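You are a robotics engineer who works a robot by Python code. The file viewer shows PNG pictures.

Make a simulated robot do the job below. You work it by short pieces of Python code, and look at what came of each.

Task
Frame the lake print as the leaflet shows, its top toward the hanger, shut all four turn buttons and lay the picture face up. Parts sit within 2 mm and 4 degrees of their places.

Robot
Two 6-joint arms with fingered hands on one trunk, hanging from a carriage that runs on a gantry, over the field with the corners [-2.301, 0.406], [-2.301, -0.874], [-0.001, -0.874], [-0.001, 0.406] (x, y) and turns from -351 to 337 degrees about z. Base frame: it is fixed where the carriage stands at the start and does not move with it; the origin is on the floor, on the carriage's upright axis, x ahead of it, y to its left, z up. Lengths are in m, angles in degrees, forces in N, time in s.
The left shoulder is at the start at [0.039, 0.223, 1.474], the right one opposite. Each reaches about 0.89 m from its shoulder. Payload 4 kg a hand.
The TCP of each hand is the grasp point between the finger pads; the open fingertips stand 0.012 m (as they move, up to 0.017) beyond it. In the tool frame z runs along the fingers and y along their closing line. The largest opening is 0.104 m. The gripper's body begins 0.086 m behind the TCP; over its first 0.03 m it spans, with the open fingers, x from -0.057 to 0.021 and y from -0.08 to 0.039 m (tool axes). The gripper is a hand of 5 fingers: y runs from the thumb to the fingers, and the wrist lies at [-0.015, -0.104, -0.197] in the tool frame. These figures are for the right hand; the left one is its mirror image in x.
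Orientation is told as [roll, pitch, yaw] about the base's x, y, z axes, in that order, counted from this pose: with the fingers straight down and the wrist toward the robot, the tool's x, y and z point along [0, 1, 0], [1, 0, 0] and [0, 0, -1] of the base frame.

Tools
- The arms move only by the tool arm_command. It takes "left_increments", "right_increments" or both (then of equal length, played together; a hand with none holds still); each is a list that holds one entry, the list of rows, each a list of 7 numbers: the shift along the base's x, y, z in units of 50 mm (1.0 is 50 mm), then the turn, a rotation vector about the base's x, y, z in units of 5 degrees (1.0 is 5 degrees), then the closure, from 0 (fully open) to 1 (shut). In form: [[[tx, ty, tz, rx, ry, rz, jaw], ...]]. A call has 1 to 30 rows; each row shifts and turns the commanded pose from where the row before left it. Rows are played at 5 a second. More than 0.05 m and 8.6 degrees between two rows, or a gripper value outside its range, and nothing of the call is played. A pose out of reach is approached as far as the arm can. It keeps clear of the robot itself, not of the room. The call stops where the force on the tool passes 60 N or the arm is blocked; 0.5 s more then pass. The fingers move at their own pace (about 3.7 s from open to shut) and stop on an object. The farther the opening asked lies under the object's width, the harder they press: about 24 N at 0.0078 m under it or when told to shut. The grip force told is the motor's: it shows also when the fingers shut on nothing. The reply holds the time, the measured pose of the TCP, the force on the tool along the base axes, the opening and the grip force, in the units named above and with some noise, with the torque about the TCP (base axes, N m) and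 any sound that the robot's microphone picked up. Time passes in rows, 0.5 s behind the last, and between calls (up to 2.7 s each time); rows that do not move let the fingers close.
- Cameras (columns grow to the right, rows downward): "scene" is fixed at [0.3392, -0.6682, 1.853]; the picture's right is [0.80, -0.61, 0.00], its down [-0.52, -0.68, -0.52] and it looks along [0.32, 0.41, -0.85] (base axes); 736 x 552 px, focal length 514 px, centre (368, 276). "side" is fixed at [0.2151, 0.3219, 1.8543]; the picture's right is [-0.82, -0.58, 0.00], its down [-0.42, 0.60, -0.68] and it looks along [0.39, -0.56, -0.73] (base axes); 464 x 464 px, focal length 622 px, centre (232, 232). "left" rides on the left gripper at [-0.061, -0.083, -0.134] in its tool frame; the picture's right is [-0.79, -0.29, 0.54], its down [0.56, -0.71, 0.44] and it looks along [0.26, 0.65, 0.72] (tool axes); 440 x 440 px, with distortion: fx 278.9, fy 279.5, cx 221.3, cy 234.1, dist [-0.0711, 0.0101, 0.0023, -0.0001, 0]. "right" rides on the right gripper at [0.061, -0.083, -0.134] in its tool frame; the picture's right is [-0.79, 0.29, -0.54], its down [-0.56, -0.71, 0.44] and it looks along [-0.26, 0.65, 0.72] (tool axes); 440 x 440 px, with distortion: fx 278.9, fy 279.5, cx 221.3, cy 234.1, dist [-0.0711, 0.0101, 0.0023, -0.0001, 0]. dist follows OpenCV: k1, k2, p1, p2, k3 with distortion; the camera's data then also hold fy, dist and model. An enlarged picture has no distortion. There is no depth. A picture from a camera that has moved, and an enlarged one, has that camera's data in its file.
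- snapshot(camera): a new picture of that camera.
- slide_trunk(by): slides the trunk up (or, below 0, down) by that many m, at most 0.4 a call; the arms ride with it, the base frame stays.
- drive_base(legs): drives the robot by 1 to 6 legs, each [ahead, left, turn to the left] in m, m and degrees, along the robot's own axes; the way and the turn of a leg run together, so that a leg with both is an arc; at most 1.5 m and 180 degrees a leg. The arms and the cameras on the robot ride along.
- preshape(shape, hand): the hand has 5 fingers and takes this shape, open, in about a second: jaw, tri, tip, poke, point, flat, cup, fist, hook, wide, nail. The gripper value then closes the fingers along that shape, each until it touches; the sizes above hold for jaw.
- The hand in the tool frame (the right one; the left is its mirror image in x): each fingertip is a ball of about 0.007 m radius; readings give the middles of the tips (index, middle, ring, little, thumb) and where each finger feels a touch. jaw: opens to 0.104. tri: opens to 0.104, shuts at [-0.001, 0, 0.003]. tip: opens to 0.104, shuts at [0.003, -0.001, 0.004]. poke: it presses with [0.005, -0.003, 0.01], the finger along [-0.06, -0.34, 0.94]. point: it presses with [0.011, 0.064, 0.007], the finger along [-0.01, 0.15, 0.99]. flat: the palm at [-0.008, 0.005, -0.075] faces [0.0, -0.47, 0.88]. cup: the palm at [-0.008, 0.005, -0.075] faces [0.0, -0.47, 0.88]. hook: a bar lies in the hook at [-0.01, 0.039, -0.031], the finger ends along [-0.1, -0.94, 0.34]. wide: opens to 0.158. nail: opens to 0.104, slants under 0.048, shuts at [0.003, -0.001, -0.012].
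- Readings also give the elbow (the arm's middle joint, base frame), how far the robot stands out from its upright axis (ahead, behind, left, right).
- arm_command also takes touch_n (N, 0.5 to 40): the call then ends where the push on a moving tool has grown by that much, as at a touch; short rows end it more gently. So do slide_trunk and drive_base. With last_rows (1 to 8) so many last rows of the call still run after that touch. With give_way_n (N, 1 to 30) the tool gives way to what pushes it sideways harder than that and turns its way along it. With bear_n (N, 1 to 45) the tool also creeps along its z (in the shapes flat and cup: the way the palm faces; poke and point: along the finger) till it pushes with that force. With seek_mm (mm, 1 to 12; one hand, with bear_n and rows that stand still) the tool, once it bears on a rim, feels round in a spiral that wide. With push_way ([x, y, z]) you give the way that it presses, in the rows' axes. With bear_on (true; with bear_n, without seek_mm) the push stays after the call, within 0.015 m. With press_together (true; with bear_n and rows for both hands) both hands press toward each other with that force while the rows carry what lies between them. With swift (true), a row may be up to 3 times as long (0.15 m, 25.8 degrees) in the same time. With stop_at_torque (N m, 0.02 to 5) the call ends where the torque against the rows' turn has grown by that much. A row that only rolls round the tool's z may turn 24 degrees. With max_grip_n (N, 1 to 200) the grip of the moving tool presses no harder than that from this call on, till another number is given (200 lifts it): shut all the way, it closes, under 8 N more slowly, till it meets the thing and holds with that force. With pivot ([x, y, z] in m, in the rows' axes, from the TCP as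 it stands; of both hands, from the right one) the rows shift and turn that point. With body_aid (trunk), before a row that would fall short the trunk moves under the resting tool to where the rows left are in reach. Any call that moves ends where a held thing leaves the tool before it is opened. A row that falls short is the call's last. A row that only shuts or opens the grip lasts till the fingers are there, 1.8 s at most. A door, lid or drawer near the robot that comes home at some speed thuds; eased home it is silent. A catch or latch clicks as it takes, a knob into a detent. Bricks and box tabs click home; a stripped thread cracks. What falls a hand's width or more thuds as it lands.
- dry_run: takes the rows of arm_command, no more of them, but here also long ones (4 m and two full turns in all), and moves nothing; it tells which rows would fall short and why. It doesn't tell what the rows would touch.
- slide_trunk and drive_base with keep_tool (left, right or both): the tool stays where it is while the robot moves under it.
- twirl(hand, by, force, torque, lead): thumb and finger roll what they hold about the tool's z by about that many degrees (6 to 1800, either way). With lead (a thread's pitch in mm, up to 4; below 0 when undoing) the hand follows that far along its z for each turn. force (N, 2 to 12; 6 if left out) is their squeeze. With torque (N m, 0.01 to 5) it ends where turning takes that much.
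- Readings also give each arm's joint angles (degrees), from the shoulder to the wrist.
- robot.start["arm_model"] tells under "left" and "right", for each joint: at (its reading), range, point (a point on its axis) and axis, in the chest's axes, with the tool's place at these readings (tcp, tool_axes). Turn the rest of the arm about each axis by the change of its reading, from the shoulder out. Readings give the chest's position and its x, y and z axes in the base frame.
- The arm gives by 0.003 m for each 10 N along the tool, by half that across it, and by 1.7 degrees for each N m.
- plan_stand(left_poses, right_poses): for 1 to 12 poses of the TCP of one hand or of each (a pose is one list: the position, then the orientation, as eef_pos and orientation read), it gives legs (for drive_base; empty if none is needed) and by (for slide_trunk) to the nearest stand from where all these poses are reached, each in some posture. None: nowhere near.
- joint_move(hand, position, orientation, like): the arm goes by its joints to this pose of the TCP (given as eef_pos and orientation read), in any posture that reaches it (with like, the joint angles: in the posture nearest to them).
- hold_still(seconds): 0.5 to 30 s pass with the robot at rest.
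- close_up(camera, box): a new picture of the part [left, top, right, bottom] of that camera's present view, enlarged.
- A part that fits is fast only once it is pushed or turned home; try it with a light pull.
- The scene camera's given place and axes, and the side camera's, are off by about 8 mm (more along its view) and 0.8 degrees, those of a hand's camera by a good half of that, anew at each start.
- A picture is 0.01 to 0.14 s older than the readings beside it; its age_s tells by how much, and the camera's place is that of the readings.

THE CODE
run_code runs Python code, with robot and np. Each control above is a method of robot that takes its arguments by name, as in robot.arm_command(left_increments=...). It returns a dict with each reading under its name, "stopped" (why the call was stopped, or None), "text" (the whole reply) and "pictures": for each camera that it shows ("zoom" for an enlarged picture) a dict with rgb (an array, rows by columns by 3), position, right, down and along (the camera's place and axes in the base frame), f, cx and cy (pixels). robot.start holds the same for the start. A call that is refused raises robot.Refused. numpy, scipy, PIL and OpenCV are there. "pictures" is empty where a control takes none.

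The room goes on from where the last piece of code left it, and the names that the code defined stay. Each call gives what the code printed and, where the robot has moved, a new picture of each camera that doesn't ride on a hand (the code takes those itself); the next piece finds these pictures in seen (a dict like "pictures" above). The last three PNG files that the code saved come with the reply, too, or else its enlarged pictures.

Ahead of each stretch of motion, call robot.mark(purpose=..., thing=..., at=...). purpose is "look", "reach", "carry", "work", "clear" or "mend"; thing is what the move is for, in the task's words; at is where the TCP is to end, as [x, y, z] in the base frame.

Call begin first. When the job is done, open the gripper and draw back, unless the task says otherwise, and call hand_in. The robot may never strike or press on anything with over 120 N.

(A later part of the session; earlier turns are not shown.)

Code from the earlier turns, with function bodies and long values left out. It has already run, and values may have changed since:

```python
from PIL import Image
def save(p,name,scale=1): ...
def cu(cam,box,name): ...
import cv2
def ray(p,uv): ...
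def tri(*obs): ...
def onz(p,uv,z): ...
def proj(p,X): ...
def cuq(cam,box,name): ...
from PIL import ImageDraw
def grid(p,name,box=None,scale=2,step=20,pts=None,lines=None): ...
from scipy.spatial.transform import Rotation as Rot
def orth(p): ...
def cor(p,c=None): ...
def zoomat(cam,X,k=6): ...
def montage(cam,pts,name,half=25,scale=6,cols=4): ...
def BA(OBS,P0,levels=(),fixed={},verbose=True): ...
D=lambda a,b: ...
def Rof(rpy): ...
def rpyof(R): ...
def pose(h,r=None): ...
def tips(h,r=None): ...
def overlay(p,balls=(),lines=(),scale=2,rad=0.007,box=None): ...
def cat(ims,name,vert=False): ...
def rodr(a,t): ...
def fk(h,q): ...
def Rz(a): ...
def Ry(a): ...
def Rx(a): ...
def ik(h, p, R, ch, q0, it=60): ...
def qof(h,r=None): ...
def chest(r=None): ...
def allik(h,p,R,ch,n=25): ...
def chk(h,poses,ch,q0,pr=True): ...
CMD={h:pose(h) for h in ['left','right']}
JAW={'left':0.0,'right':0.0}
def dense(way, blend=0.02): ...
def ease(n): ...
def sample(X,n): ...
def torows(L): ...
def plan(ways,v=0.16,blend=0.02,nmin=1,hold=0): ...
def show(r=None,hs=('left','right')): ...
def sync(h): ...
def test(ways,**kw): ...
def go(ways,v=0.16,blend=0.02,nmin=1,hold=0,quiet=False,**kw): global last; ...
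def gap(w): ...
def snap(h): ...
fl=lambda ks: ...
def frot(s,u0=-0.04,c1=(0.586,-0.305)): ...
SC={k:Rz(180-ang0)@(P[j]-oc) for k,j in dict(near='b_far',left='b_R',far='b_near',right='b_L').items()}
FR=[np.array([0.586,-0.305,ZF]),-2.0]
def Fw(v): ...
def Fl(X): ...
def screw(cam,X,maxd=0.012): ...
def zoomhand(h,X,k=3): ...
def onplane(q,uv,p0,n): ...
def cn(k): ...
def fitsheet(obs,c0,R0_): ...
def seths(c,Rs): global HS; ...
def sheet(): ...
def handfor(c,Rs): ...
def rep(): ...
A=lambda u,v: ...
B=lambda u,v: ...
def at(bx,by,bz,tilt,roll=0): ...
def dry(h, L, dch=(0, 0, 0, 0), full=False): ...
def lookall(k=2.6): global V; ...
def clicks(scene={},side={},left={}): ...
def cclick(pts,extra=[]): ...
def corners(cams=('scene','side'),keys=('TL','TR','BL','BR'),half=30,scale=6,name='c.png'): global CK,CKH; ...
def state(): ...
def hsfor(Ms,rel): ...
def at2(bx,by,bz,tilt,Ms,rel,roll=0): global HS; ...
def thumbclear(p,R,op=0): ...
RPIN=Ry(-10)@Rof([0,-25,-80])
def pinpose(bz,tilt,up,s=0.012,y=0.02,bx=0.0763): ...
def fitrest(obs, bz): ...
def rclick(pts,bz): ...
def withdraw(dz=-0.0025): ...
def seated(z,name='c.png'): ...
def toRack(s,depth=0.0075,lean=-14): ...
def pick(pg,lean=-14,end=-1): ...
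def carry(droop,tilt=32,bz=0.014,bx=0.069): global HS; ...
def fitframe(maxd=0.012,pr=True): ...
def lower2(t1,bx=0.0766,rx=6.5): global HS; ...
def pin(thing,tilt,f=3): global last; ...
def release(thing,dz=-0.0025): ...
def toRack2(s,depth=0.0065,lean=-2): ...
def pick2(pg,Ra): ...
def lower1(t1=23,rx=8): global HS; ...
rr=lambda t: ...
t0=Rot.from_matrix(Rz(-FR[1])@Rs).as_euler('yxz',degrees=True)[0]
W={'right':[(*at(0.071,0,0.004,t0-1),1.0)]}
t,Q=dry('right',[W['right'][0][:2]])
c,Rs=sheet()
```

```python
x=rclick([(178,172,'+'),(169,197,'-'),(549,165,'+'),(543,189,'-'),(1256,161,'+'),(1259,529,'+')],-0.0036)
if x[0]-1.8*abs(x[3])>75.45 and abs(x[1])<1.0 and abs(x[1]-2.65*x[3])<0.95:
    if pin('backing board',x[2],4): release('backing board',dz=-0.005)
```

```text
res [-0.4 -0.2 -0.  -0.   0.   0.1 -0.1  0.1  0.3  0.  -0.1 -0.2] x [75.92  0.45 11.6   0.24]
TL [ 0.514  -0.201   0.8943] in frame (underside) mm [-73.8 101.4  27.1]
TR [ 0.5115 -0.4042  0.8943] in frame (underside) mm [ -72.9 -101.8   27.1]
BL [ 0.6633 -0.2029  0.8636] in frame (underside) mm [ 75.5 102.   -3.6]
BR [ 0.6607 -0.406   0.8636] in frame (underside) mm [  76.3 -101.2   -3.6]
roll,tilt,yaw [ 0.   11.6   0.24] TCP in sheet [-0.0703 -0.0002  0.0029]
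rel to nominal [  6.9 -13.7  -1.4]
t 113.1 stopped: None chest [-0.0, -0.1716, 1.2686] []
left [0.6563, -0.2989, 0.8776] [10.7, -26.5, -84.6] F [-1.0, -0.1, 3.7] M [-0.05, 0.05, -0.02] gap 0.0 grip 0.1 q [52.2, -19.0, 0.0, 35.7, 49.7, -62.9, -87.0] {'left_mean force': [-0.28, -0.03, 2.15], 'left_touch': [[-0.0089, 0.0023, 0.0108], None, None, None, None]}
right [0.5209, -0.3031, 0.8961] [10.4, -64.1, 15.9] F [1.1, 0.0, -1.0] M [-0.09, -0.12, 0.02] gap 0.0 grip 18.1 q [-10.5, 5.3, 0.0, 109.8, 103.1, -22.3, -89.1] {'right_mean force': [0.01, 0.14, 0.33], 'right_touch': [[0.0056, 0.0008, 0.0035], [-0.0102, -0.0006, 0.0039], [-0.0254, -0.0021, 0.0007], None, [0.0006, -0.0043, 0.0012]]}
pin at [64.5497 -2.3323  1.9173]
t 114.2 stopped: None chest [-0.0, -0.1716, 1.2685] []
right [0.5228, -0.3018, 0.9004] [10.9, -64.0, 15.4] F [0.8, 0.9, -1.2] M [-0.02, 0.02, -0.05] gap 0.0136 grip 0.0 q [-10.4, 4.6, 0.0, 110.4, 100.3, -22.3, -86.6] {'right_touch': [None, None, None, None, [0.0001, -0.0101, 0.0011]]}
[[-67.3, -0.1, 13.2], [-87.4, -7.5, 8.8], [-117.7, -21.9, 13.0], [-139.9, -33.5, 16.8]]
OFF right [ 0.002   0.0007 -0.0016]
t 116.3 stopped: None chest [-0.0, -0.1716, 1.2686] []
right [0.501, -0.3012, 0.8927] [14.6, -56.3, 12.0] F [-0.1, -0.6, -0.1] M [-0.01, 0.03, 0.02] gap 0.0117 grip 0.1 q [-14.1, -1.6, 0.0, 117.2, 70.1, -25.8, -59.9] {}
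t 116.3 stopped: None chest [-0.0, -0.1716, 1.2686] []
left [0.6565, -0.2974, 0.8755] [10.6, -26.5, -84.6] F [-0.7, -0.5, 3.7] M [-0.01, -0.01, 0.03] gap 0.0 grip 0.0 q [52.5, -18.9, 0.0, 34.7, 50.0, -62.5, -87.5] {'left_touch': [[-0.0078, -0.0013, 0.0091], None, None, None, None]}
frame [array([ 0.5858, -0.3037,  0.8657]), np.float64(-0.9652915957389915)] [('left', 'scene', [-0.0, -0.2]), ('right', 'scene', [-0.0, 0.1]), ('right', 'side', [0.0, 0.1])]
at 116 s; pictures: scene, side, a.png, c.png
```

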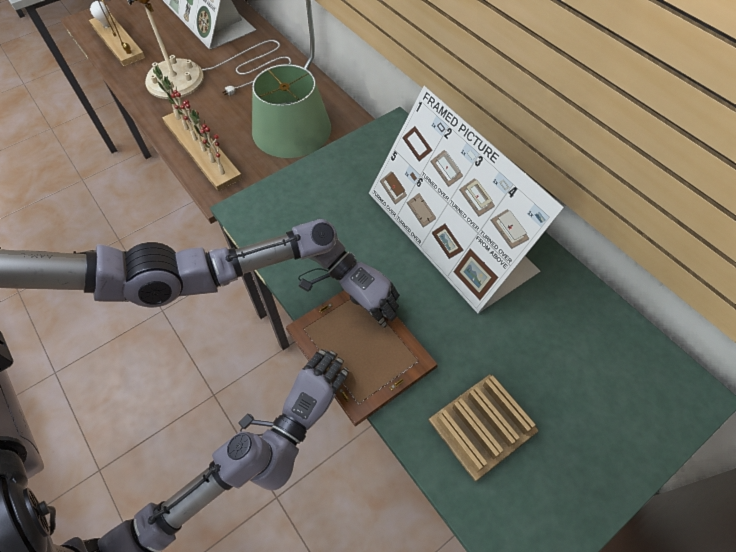

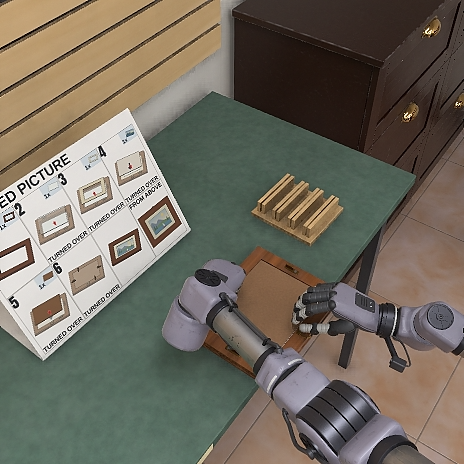

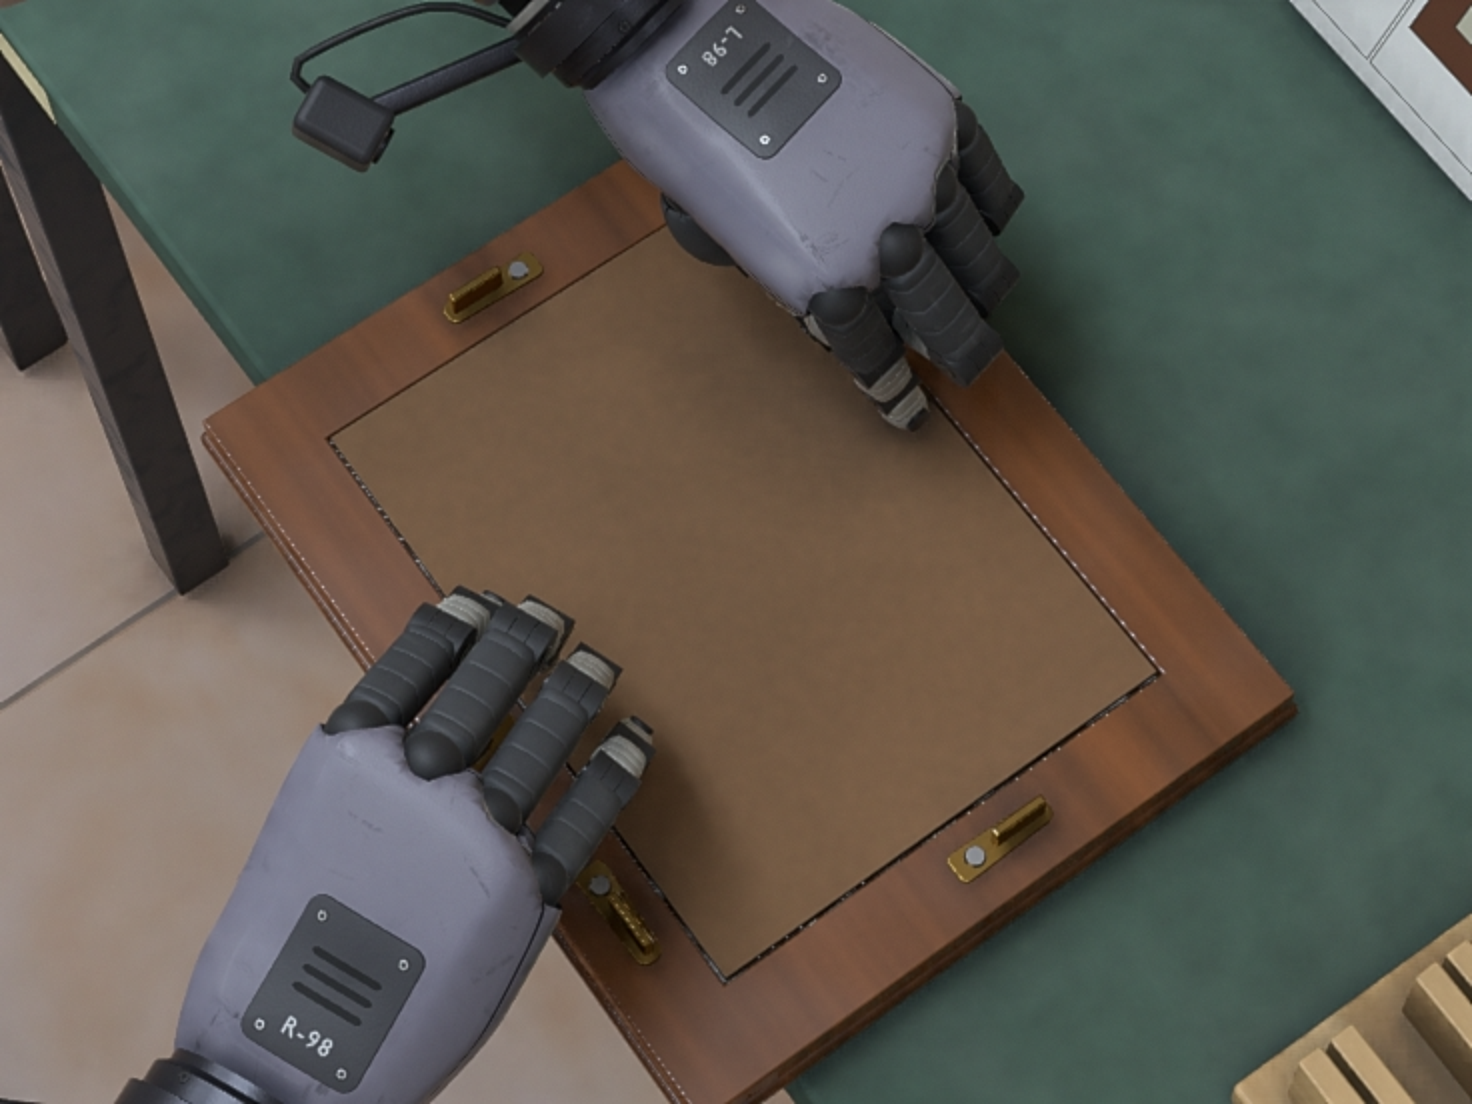

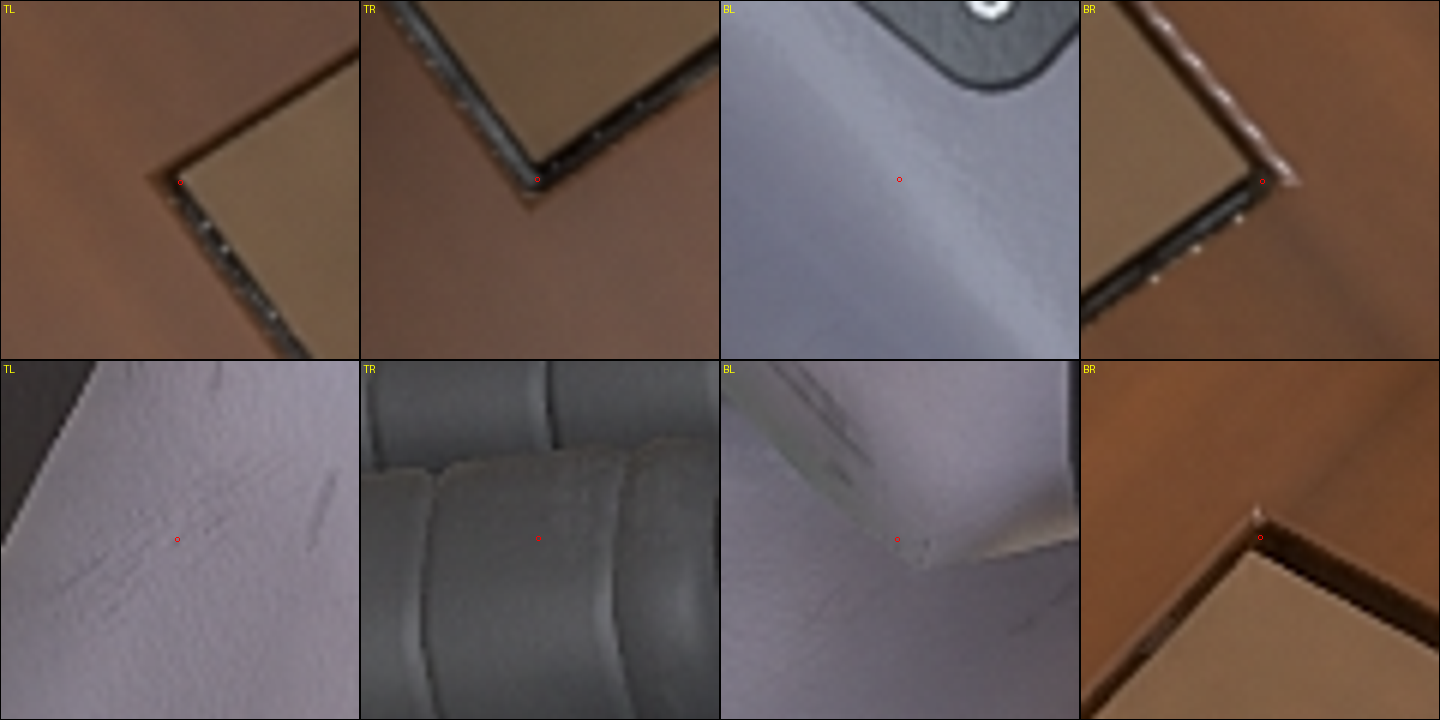

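```python
B0=dict(near=-90,right=0,far=90,left=180)
RB={'right':Rof([0,-22,20]),'left':RPIN}; BL_={'right':np.array([0.005,-0.004,0.002]),'left':np.array([-0.0056,-0.0004,0.0031])}
def bpose(h,k,a,z=0.0105,d=0.009,r=0.0175,R=None):
    R=RB[h] if R is None else R
    t=np.radians(B0[k]+a); c=np.array([*SC[k][:2],z])+r*np.array([np.cos(t),np.sin(t),0])+d*np.array([np.sin(t),-np.cos(t),0])
    return Fw(c)-R@BL_[h],R
sync('right'); p,R=CMD['right']
W={'right':[(p+[0,-0.012,0.022],R,JAW['right']),(*bpose('right','near',0,0.052,0.014),JAW['right'])]}
Ls,_=plan(W,v=0.2,blend=0.01)
t,Q=dry('right',[l[:2] for l in Ls['right'][1:]]+[bpose('right','near',0,0.0105,0.014),bpose('right','near',45),bpose('right','near',90),bpose('right','near',90,0.03),bpose('right','right',0,0.03,0.014),bpose('right','right',0),bpose('right','right',90)]); print(t,Q[:,1])
def ortho(cam,k,half=0.036,n=432,z=0.0015,p=None):
    c=np.array([*SC[k][:2],z])
    if p is None: p=zoomat(cam,Fw(c)) if cam in('scene','side') else zoomhand(cam,Fw(c),2.5)
    g=(np.arange(n)+0.5-n/2)*2*half/n; U,Vv=np.meshgrid(g,g)
    X=Fw(c+np.stack([-Vv.ravel(),-U.ravel(),0*U.ravel()],1)); uv=(proj(cor(p),X)-0.5).reshape(n,n,2).astype('float32')
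    im=Image.fromarray(np.clip(cv2.remap(p['rgb'],uv[...,0],uv[...,1],cv2.INTER_CUBIC)*1.35,0,255).astype('uint8')); d=ImageDraw.Draw(im)
    for q in range(0,n,8): d.point((q,n//2),fill=(0,255,255)); d.point((n//2,q),fill=(0,255,255))
    d.text((3,3),k+' '+cam,fill=(255,255,0)); return im
if t.startswith('every'):
    robot.mark(purpose='reach',thing='near turn button',at=[float(v) for v in bpose('right','near',0)[0]])
    go(W,v=0.2,blend=0.01)
    last=robot.preshape(shape='poke',hand='right'); JAW['right']=0; show(); print(last['right_fingertips'])
    cat([ortho('side','near'),ortho('scene','near'),ortho('side','right'),ortho('scene','right')],'a.png')
```

```text
every row is in reach [-1. -1. -2. -2. -1. -0.  0.  0.  0.  1. -2. -2. 10.  9.  4.]
t 118.4 stopped: None chest [-0.0, -0.1714, 1.2686] []
right [0.4844, -0.384, 0.9212] [0.2, -21.6, 20.0] F [0.1, -0.8, -0.1] M [0.04, -0.01, -0.01] gap 0.0117 grip 0.1 q [-2.9, 0.8, 0.0, 129.0, 18.7, -70.0, -16.6] {}
t 120.0 stopped: None chest [-0.0, -0.1715, 1.2686] []
left [0.6571, -0.2966, 0.8748] [10.6, -26.4, -84.6] F [-0.3, 0.9, 2.7] M [-0.01, 0.02, 0.0] gap 0.0 grip 0.0 q [52.5, -18.8, 0.0, 34.7, 50.0, -62.5, -87.5] {'left_touch': [[-0.0083, 0.0013, 0.0103], None, None, None, None]}
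right [0.4847, -0.3836, 0.9217] [0.2, -21.7, 20.1] F [1.0, -0.1, 0.5] M [0.0, -0.01, -0.01] gap 0.0 grip 0.0 q [-2.8, 0.6, 0.0, 129.1, 18.6, -70.1, -16.7] {}
[[0.0053, 0.0018, 0.004], [-0.0099, -0.0039, -0.0446], [-0.0254, -0.0067, -0.0508], [-0.0419, -0.0097, -0.056], [0.0107, 0.0012, -0.0379]]
at 120 s; pictures: scene, side, a.png
```

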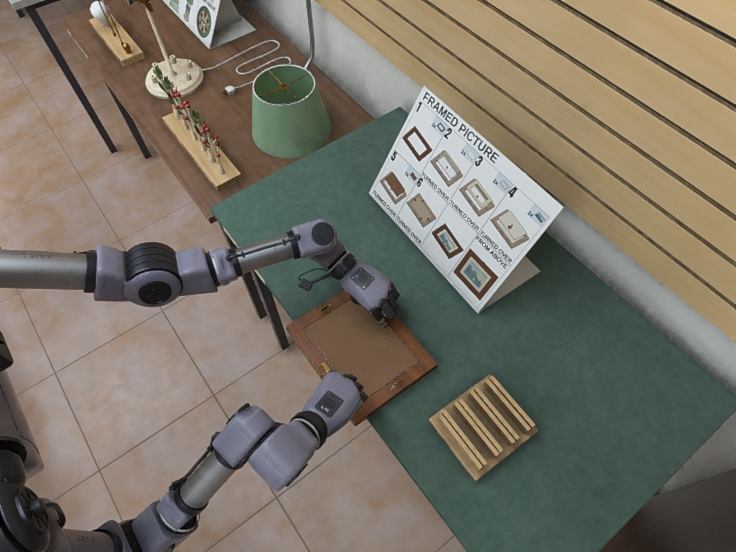

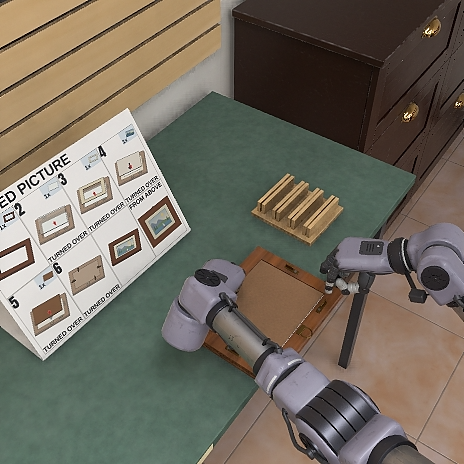

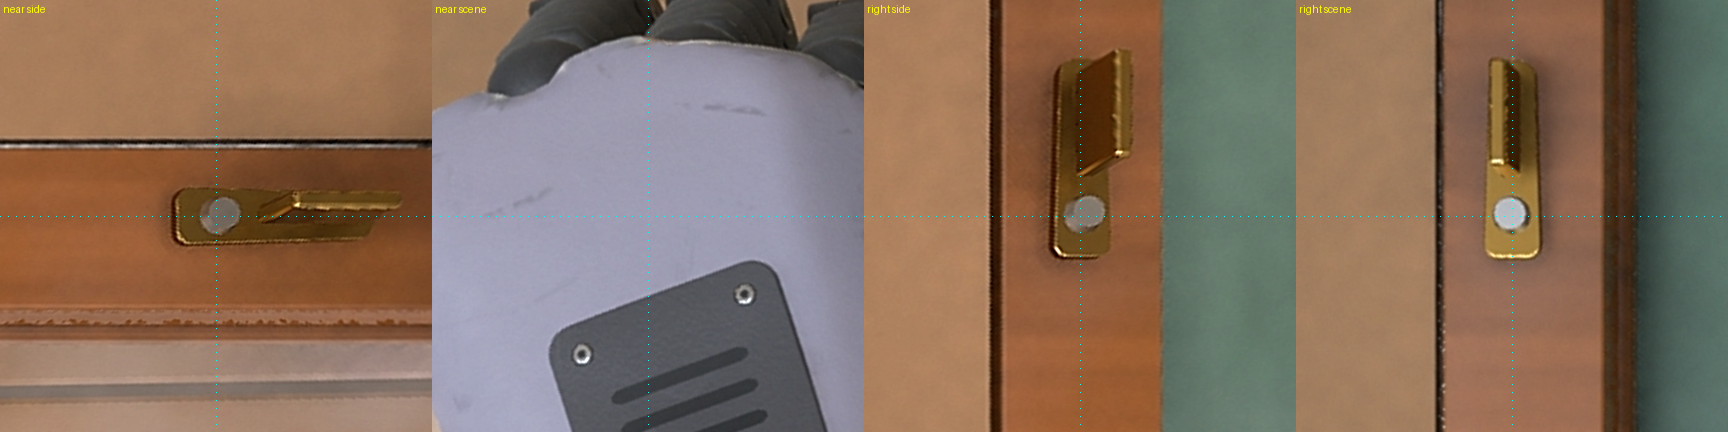

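```python
BL_['right']=np.array([0.0053,0.0,0.0035])
def ballrel(h,k): return (1000*(Fl(tips(h)[0])-[*SC[k][:2],0])).round(1)
sync('right')
go({'right':[(*bpose('right','near',0,0.0108,0.0135),0)]},v=0.08); print(ballrel('right','near'),last['right_fingertips'][0])
def sweep(h,k,a0,a1,**kw):
    n=max(1,int(round((a1-a0)/10)))
    W={h:[(*bpose(h,k,a,**kw),0) for a in np.linspace(a0,a1,n+1)[(0 if a0==0 else 1):]]}
    robot.mark(purpose='work',thing=k+' turn button',at=[float(v) for v in W[h][-1][0]])
    go(W,v=0.024,blend=0,touch_n=7); print(ballrel(h,k),last[h+'_fingertips'][0])
b=ballrel('right','near')
if 8.5<b[2]<13.5 and not last.get('right_touch'):
    sync('right'); sweep('right','near',0,85)
fitframe(); cat([ortho('side','near'),ortho('scene','near'),overlay(zoomat('side',Fw(SC['near'])),scale=1.5)],'a.png')
```

```text
t 121.2 stopped: None chest [-0.0, -0.1714, 1.2686] []
right [0.4819, -0.3842, 0.8796] [0.0, -21.7, 20.0] F [1.0, -0.6, 0.7] M [0.0, 0.01, -0.01] gap 0.0 grip 0.1 q [-6.2, 0.9, 0.0, 124.3, 19.9, -62.3, -19.5] {}
[-16.4 -17.4  11.5] [0.0056, -0.0018, 0.0018]
OFF right [ 0.0022  0.0009 -0.0008]
t 123.7 stopped: None chest [-0.0, -0.1715, 1.2686] []
right [0.5149, -0.3775, 0.8787] [-0.1, -22.4, 20.2] F [-1.0, 0.6, 0.1] M [-0.01, 0.02, 0.01] gap 0.0 grip 0.0 q [-1.5, -0.6, 0.0, 119.0, 19.3, -61.4, -20.7] {}
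[20.7 -8.4  9.9] [0.0057, 0.0021, 0.0042]
frame [array([ 0.5858, -0.3036,  0.8657]), np.float64(-1.0105349242472106)] [('left', 'scene', [-0.0, -0.0]), ('right', 'scene', [-0.1, 0.2]), ('right', 'side', [0.1, -0.1])]
at 124 s; pictures: scene, side, a.png
```

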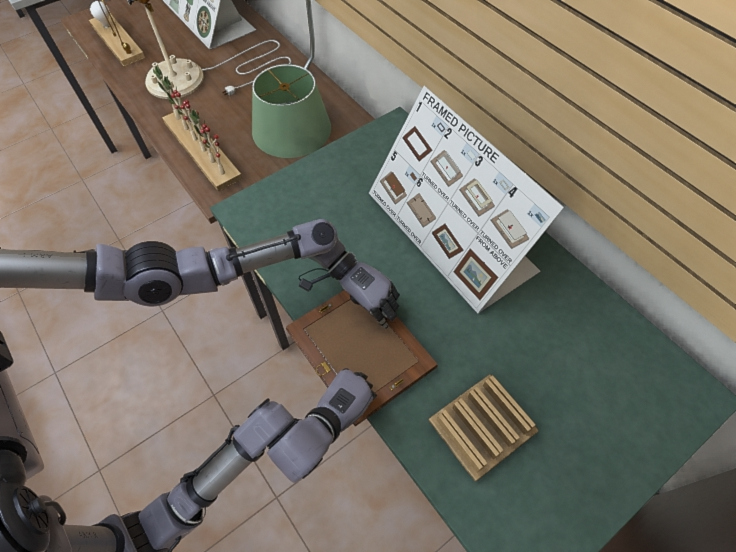

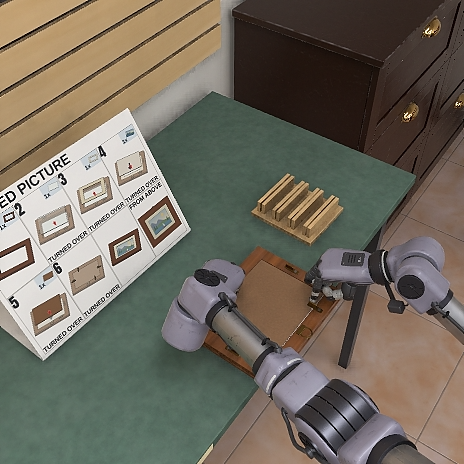

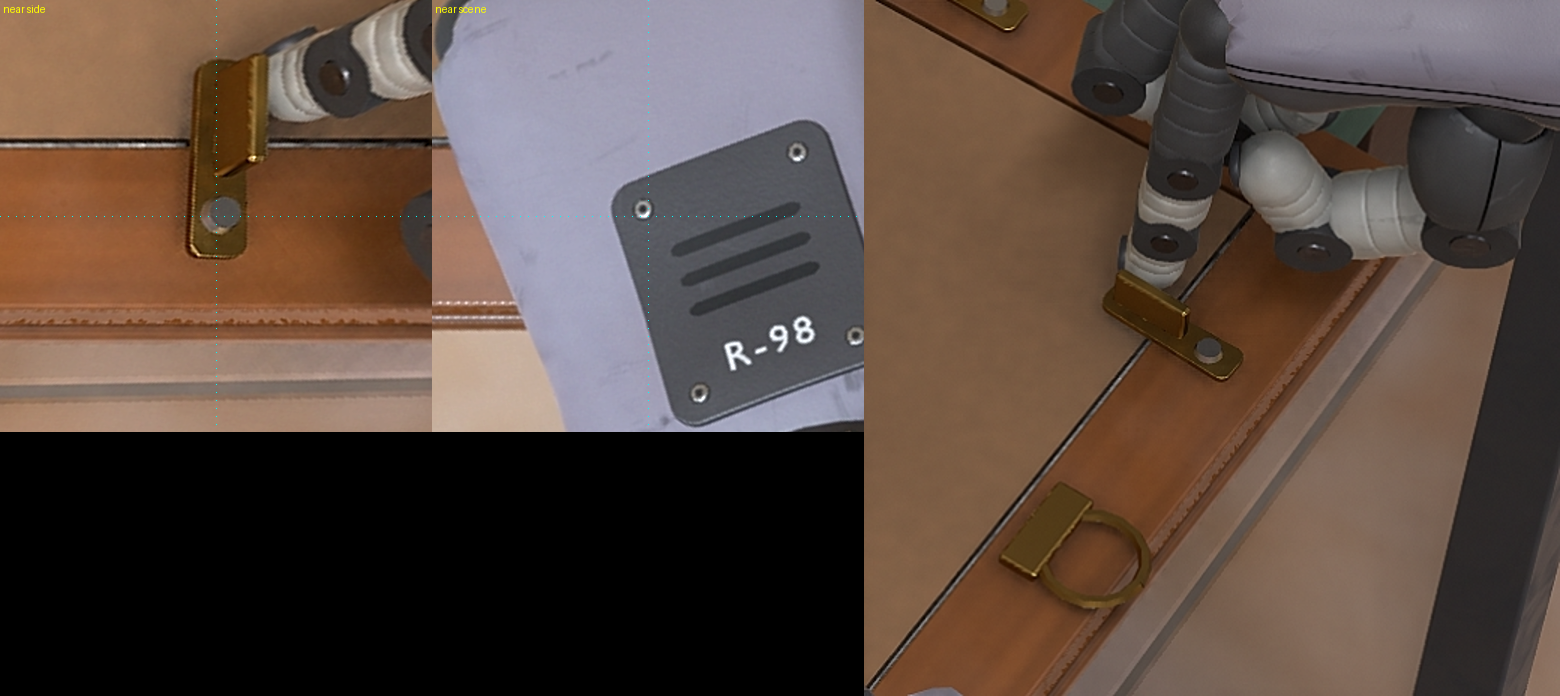

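```python
sync('right'); p,R=CMD['right']
robot.mark(purpose='reach',thing='right turn button',at=[float(v) for v in bpose('right','right',0)[0]])
go({'right':[(p+[0.004,-0.006,0.008],R,0),(p+[0.02,-0.017,0.018],R,0),(*bpose('right','right',0,0.03,0.014),0),(*bpose('right','right',0,0.0108,0.014),0)]},v=0.12,blend=0.004); b=ballrel('right','right'); print(b)
if 8.5<b[2]<13.5 and not last.get('right_touch'):
    sweep('right','right',0,85)
fitframe(); cat([ortho('side','right'),ortho('side','near'),overlay(zoomat('side',Fw(SC['right'])),scale=1.5)],'a.png')
```

```text
OFF right [-0.0002 -0.0019  0.0008]
t 125.9 stopped: None chest [0.0001, -0.1714, 1.2686] []
right [0.6012, -0.4397, 0.8806] [0.2, -22.2, 19.7] F [-0.7, 0.2, 0.2] M [0.0, 0.0, 0.02] gap 0.0 grip 0.0 q [12.1, 10.7, 0.0, 101.8, 29.4, -57.0, -19.0] {}
[ 16.1 -16.9  11.7]
t 128.9 stopped: None chest [0.0001, -0.1715, 1.2686] []
right [0.594, -0.4085, 0.8804] [0.2, -22.2, 19.7] F [0.9, 0.0, 0.3] M [0.02, 0.0, -0.04] gap 0.0 grip 0.0 q [11.2, 5.0, 0.0, 103.8, 24.1, -58.5, -19.6] {'right_touch': [[0.0082, -0.0047, 0.0014], None, None, None, None]}
[10.1 14.5 12.4] [0.0045, 0.0006, 0.0027]
frame [array([ 0.5858, -0.3036,  0.8657]), np.float64(-0.9682045994842708)] [('near', 'scene', [0.1, 0.1]), ('left', 'scene', [-0.1, -0.1])]
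at 129 s; pictures: scene, side, a.png
```

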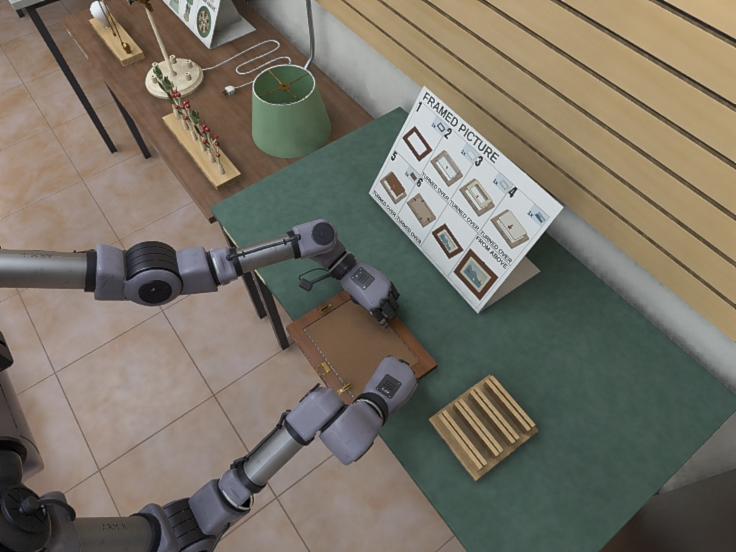

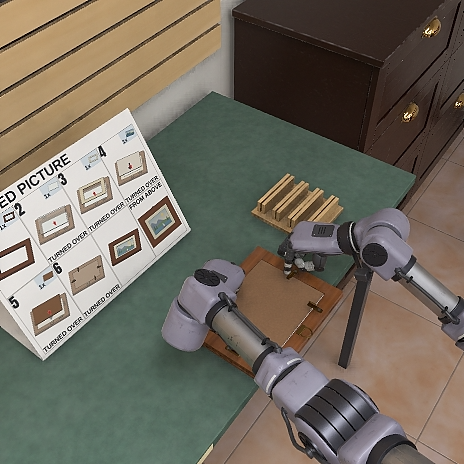

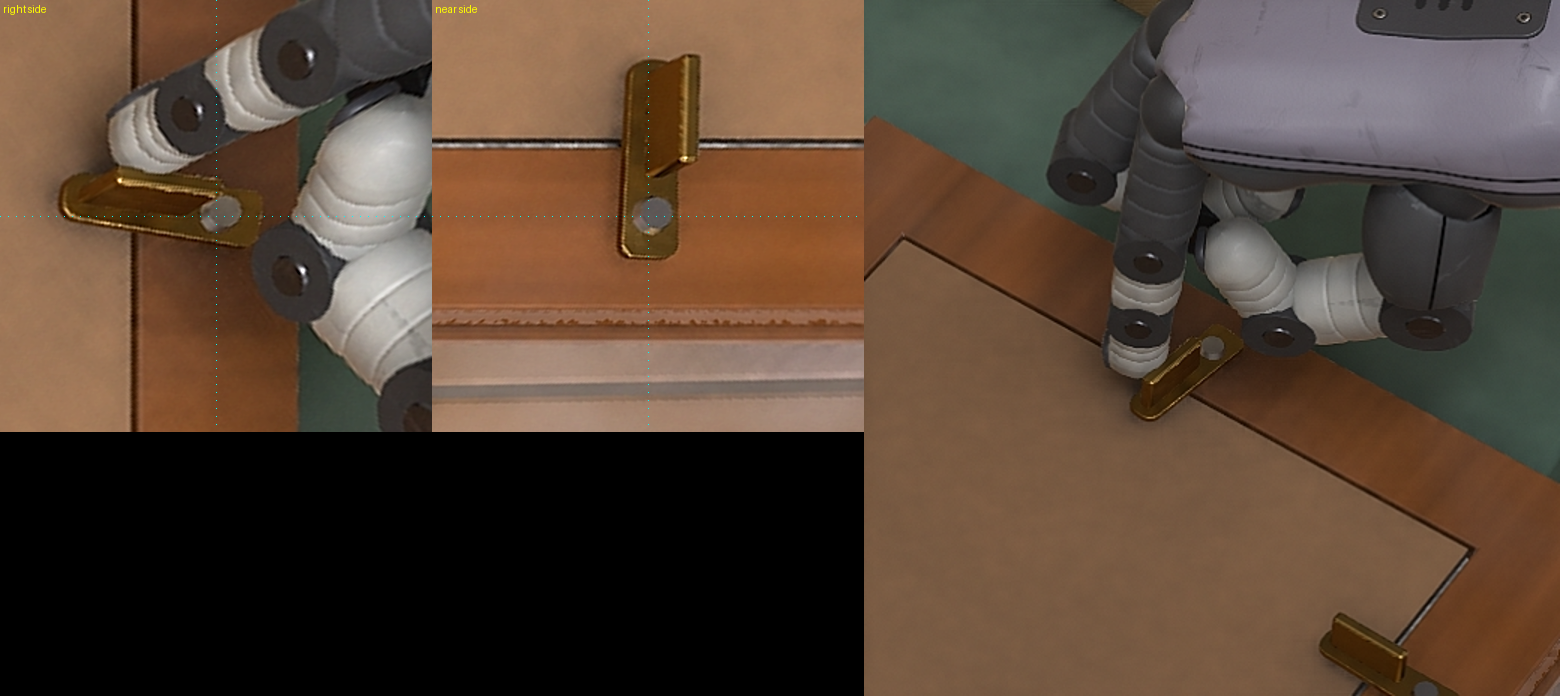

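```python
p,R=CMD['right']
go({'right':[(p+[-0.0023,0.0008,0],R,0)]},v=0.012); print(ballrel('right','right'))
cat([ortho('side','right',n=700)],'a.png')
```

```text
t 129.8 stopped: None chest [0.0002, -0.1715, 1.2686] []
right [0.5925, -0.4075, 0.8797] [0.1, -22.2, 19.7] F [0.1, -0.5, 0.2] M [0.01, -0.02, 0.02] gap 0.0 grip 0.1 q [10.8, 4.9, 0.0, 104.2, 24.0, -58.5, -19.6] {'right_touch': [[0.008, -0.0065, 0.0006], None, None, None, None]}
[ 8.5 15.5 11.7]
at 130 s; pictures: scene, side, a.png
```

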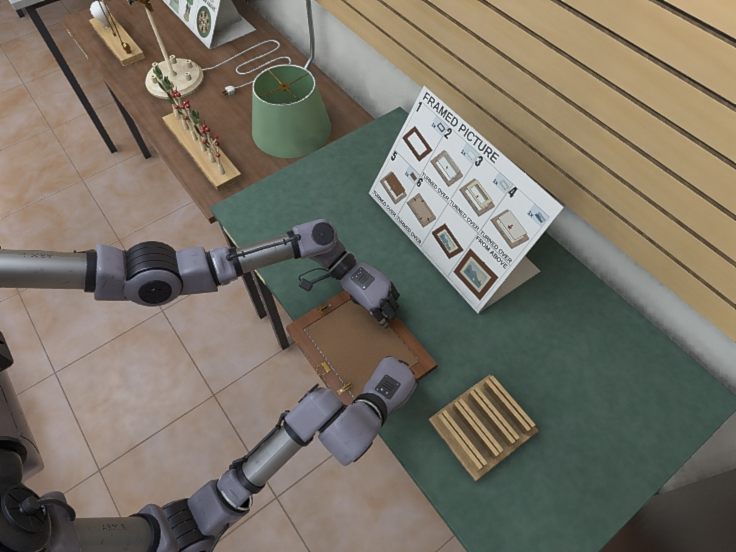

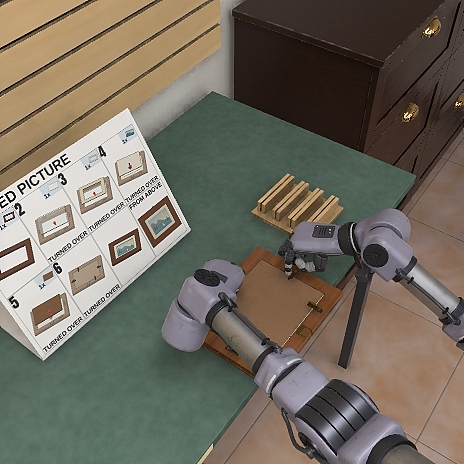

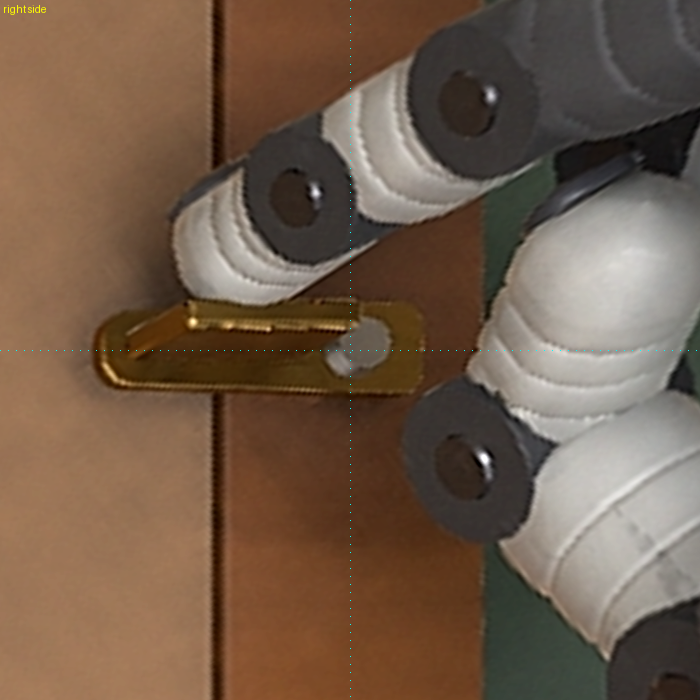

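```python
OP=0.08; THM=np.array([0,-0.008-OP/2,0.003]); XP=-0.084; YP=0.1292+0.0085
def RF(h,lean,yaw=68,pit=-32): return Ry(lean)@Rof([0,pit,yaw if h=='right' else -yaw])
def tpose(h,c,lean,out=0,yawf=0,**kw):
    R=Rz(yawf)@RF(h,lean,**kw); s=-1 if h=='right' else 1
    return np.array(c)+Rz(yawf)@[0,s*(YP+out),0]-R@THM,R
c0=Fw([XP,0,-0.0055]); print(c0)
for d,y1,l0,l1 in [((0,0,0,0),-0.24,0,-28),((0,0,0,0),-0.24,-10,-30),((0,-0.11,0,0),-0.29,-28,-28),((0,-0.11,-0.06,0),-0.29,-22,-22)]:
    pts=[(c0+[0,0,0.04],l0),(c0,l0),([0.51,(2*c0[1]+y1)/3,0.93],l0),([0.525,(c0[1]+2*y1)/3,1.0],l0),([0.535,y1,1.05],l0),([0.63,y1,1.015],(l0+l1)/2),([0.70,y1,0.945],l1),([0.725,y1,0.866],l1)]
    for h in ['left','right']:
        t,Q=dry(h,[tpose(h,c,l) for c,l in pts],d); print(d,l0,l1,h,t[:130],'j2',Q[:,1],'el',Q[:,2],'j5',Q[:,4])
for lean in [-10,-16,-22]:
    R=Ry(lean)@Rof([0,-22,-72])
    t,Q=dry('left',[bpose('left','far',0,0.03,0.014,R=R),bpose('left','far',0,0.0105,0.014,R=R),bpose('left','far',45,R=R),bpose('left','far',90,R=R),bpose('left','left',0,0.0105,0.014,R=R),bpose('left','left',45,R=R),bpose('left','left',90,R=R)]); print(lean,t[:120],Q[:,1],Q[:,2])
```

```text
[ 0.5018 -0.3022  0.8602]
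(0, 0, 0, 0) 0 -28 left left hand would fall short: row 1, 2, 3, 4, 5, 6 (row 1: the arm would meet the robot's body; short by 0.145 m and 13.0 degrees; a j2 [-20. -18. -16. -13.  -8.  -6.  -3.  -2.] el [106. 101. 108. 112. 113.  95.  74.  46.] j5 [-87. -83. -90. -95. -97. -81. -66. -61.]
(0, 0, 0, 0) 0 -28 right every row is in reach j2 [31. 29. 29. 26. 22. 16. 13. 11.] el [101.  96. 105. 109. 111.  92.  69.  29.] j5 [-75. -75. -77. -81. -86. -79. -71. -71.]
(0, 0, 0, 0) -10 -30 left left hand would fall short: row 1, 2, 3, 4, 5, 6 (row 1: the arm would meet the robot's body; short by 0.155 m and 12.0 degrees; a j2 [-21. -19. -17. -14.  -9.  -6.  -3.  -2.] el [110. 105. 113. 116. 118.  98.  75.  47.] j5 [-84. -79. -86. -91. -94. -79. -66. -60.]
(0, 0, 0, 0) -10 -30 right every row is in reach j2 [34. 31. 31. 29. 25. 17. 13. 12.] el [105.  99. 109. 113. 116.  95.  70.  32.] j5 [-67. -68. -69. -73. -78. -76. -70. -70.]
(0, -0.11, 0, 0) -28 -28 left left hand would fall short: row 1, 2, 3, 4, 5, 6 (row 1: the arm would meet the robot's body; short by 0.219 m and 20.0 degrees; a j2 [5. 5. 5. 6. 7. 5. 4. 4.] el [117. 112. 119. 124. 125. 101.  73.  44.] j5 [-68. -66. -70. -74. -77. -74. -68. -65.]
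(0, -0.11, 0, 0) -28 -28 right every row is in reach j2 [14. 13. 14. 13. 12.  8.  6.  6.] el [116. 110. 119. 123. 125. 101.  73.  42.] j5 [-64. -63. -66. -70. -74. -73. -69. -66.]
(0, -0.11, -0.06, 0) -22 -22 left left hand would fall short: row 1, 2, 3, 4, 5, 6 (row 1: the arm would meet the robot's body; short by 0.234 m and 16.0 degrees; a j2 [4. 4. 5. 6. 7. 5. 4. 4.] el [123. 119. 124. 126. 126. 102.  77.  56.] j5 [-76. -73. -77. -82. -85. -80. -74. -68.]
(0, -0.11, -0.06, 0) -22 -22 right every row is in reach j2 [15. 14. 14. 13. 12.  7.  6.  5.] el [122. 118. 124. 125. 125. 102.  76.  55.] j5 [-70. -68. -72. -78. -82. -80. -74. -69.]
-10 left hand would fall short: row 5, 6, 7 (row 5: the arm would meet the robot's body; short by 0.032 m and 0.0 degrees; a [-15. -14. -15. -17. -14. -17. -18.] [46. 41. 53. 57. 90. 89. 86.]
-16 left hand would fall short: row 5, 6, 7 (row 5: the arm would meet the robot's body; short by 0.074 m and 0.0 degrees; a [-15. -15. -16. -18. -15. -18. -19.] [53. 48. 58. 62. 93. 92. 89.]
-22 left hand would fall short: row 5, 6, 7 (row 5: the arm would meet the robot's body; short by 0.104 m and 0.0 degrees; a [-16. -15. -16. -18. -15. -18. -19.] [58. 54. 62. 66. 95. 94. 91.]
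at 130 s; pictures: scene, side
```

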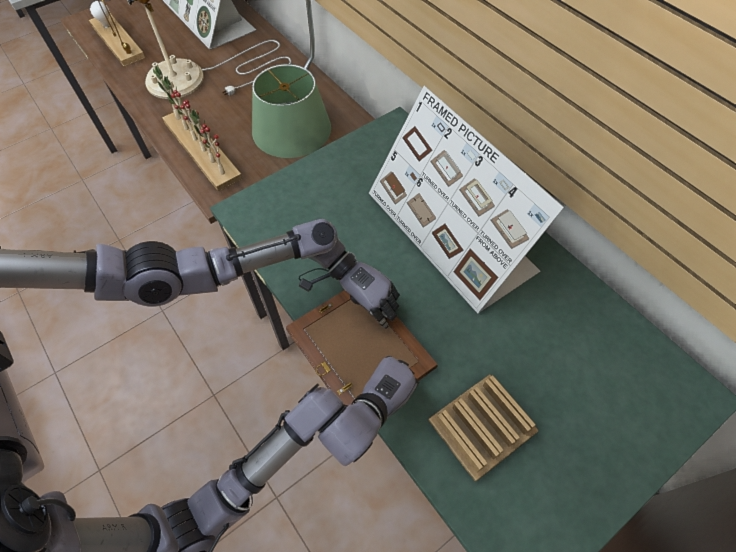

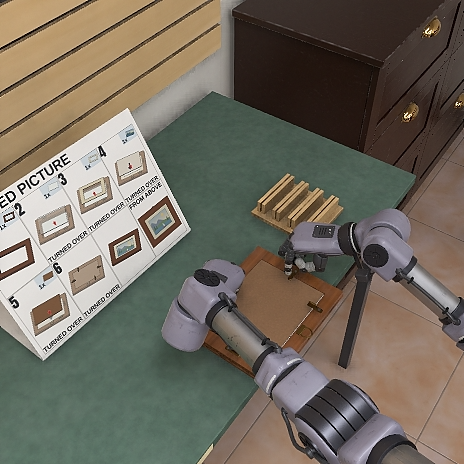

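```python
RB['left']=Ry(-12)@Rof([0,-22,-72]); LEAN=-28
sync('left');sync('right'); pr_,Rr_=CMD['right']; pl_,Rl_=CMD['left']
W={'right':[(pr_+[0.005,0,0.014],Rr_,0),(pr_+[0.0,-0.002,0.04],Rr_,0),(*tpose('right',c0+[0,0,0.045],LEAN,0.025),0)],
   'left':[(pl_+[0.002,0.004,0.022],Rl_,0),(*bpose('left','far',0,0.032,0.014),0)]}
test(W,v=0.18,blend=0.006)
robot.mark(purpose='reach',thing='far turn button',at=[float(v) for v in bpose('left','far',0)[0]])
go(W,v=0.18,blend=0.006)
last=robot.drive_base(legs=[[0,-0.12,0]],keep_tool='both'); show()
for h in CMD: print(pose(h)[0]-CMD[h][0]); sync(h)
fitframe(); cat([ortho('scene','far'),ortho('scene','left'),ortho('scene','right'),ortho('side','right')],'a.png')
```

```text
right 12 rows; err 0.0001 qmin [  1.   5. 104.  23. -63. -94.] qmax [ 13.  43. 114. 114. -47. -18.] step [ 3.  5.  3. 13.  4. 13.]
left 12 rows; err 0.0001 qmin [ 48. -19.  37.  45. -66. -87.] qmax [ 51. -15.  49.  49. -63. -78.] step [1. 1. 3. 1. 1. 2.]
every row is in reach
left fingertips at the last pose, as now bent (base frame): [[0.69, -0.236, 0.897], [0.688, -0.208, 0.942], [0.7, -0.197, 0.951], [0.712, -0.187, 0.959], [0.675, -0.216, 0.934]]
right fingertips at the last pose, as now bent (base frame): [[0.498, -0.425, 0.934], [0.481, -0.458, 0.971], [0.49, -0.47, 0.981], [0.499, -0.482, 0.991], [0.472, -0.449, 0.96]]
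t 133.4 stopped: None chest [-0.0002, -0.1716, 1.2686] []
right [0.5005, -0.4271, 0.9373] [-33.6, -38.0, 87.6] F [0.9, 0.2, 0.4] M [0.0, -0.01, 0.02] gap 0.0 grip 0.0 q [1.2, 43.1, 0.0, 106.0, 113.3, -54.1, -93.2] {}
left [0.6928, -0.2314, 0.9013] [12.7, -25.4, -77.2] F [0.7, -0.3, 0.8] M [0.01, 0.02, -0.02] gap 0.0 grip 0.0 q [48.6, -14.9, 0.0, 48.1, 45.6, -64.0, -78.7] {}
t 136.6 stopped: None chest [-0.0012, -0.2934, 1.2688] []
left [0.693, -0.2306, 0.9003] [12.7, -25.4, -77.2] F [0.9, 0.1, 0.1] M [0.02, -0.01, 0.01] gap 0.0 grip 0.1 q [45.6, -2.9, 0.0, 56.2, 55.3, -73.1, -79.9] {}
right [0.5002, -0.4294, 0.9386] [-33.4, -38.1, 87.5] F [-0.8, -0.2, 0.2] M [0.0, 0.03, 0.02] gap 0.0 grip 0.1 q [2.0, 17.9, 0.0, 116.5, 82.2, -62.0, -78.9] {}
[-0.0012 -0.0002 -0.0014]
[-0.0014 -0.0007  0.0018]
frame [array([ 0.5857, -0.3037,  0.8657]), np.float64(-0.9987239479681758)] [('near', 'scene', [-0.0, 0.1]), ('near', 'side', [0.1, 0.2]), ('left', 'scene', [-0.1, -0.2]), ('far', 'scene', [-0.1, -0.1]), ('right', 'scene', [-0.1, 0.1]), ('right', 'side', [0.3, -0.1])]
at 137 s; pictures: scene, side, a.png
```

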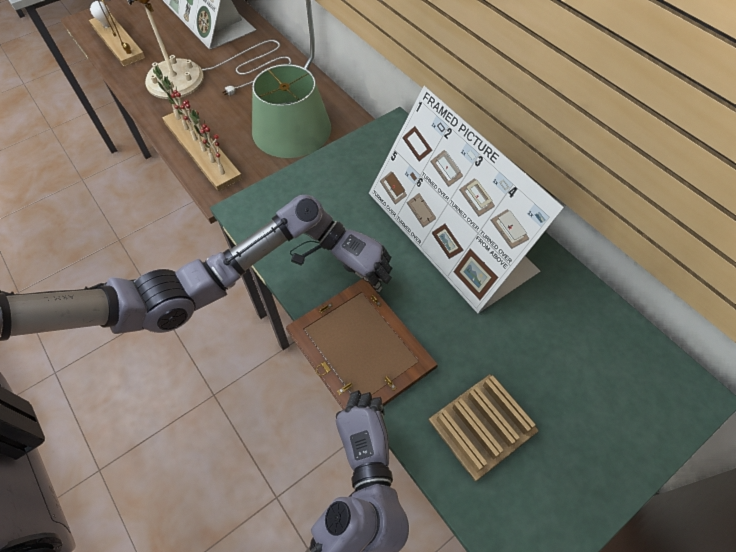

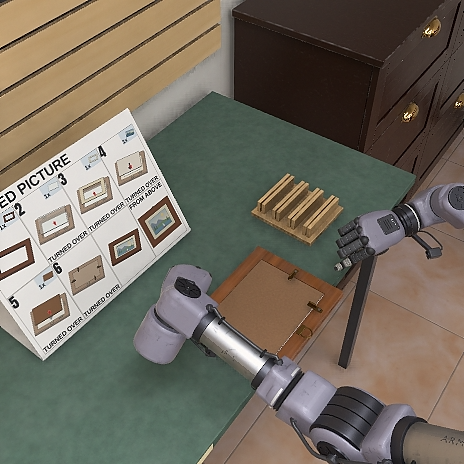

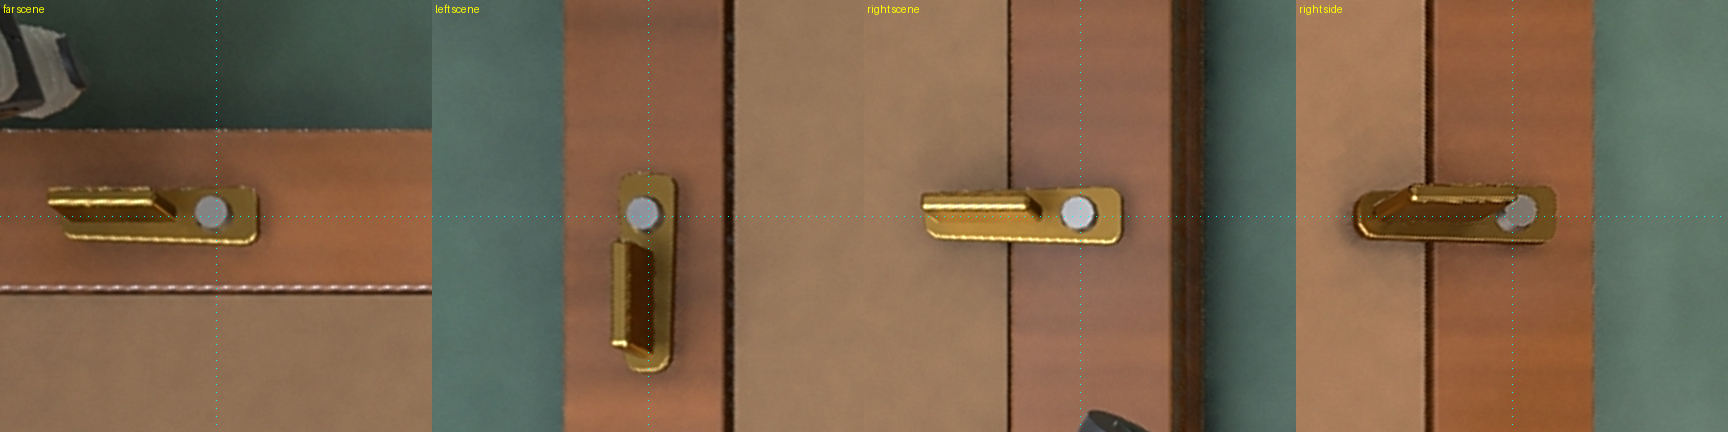

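```python
go({'left':[(*bpose('left','far',0,0.0115,0.014),0)]},v=0.07); b=ballrel('left','far'); print(b)
if 8.5<b[2]<13.8 and not last.get('left_touch'):
    sync('left'); sweep('left','far',0,87)
fitframe(); cat([ortho('scene','far',n=600),overlay(zoomat('scene',Fw(SC['far'])),scale=1.1)],'a.png')
```

```text
t 137.4 stopped: None chest [-0.0011, -0.2936, 1.2688] []
left [0.6947, -0.2305, 0.8822] [12.7, -25.4, -77.2] F [1.0, 0.6, 0.5] M [0.0, -0.04, 0.01] gap 0.0 grip 0.0 q [46.4, -2.7, 0.0, 51.4, 56.6, -71.0, -83.4] {}
[14.9 17.4 12.3]
OFF left [-0.0019 -0.0022 -0.0016]
t 140.1 stopped: None chest [-0.0011, -0.2935, 1.2688] []
left [0.6612, -0.2398, 0.8786] [12.4, -25.0, -76.9] F [0.6, 0.3, 0.3] M [0.0, 0.0, 0.01] gap 0.0 grip 0.0 q [38.4, -4.2, 0.0, 65.4, 53.0, -74.4, -77.8] {'left_touch': [[-0.0096, 0.006, 0.0031], None, None, None, None]}
[-19.1   8.5   9.5] [-0.0054, -0.0009, 0.0022]
frame [array([ 0.5856, -0.3037,  0.8657]), np.float64(-1.0118913036555754)] [('near', 'scene', [-0.1, 0.1]), ('near', 'side', [0.4, 0.0]), ('left', 'scene', [-0.1, -0.1]), ('right', 'scene', [-0.2, 0.1]), ('right', 'side', [0.1, -0.1])]
at 140 s; pictures: scene, side, a.png
```

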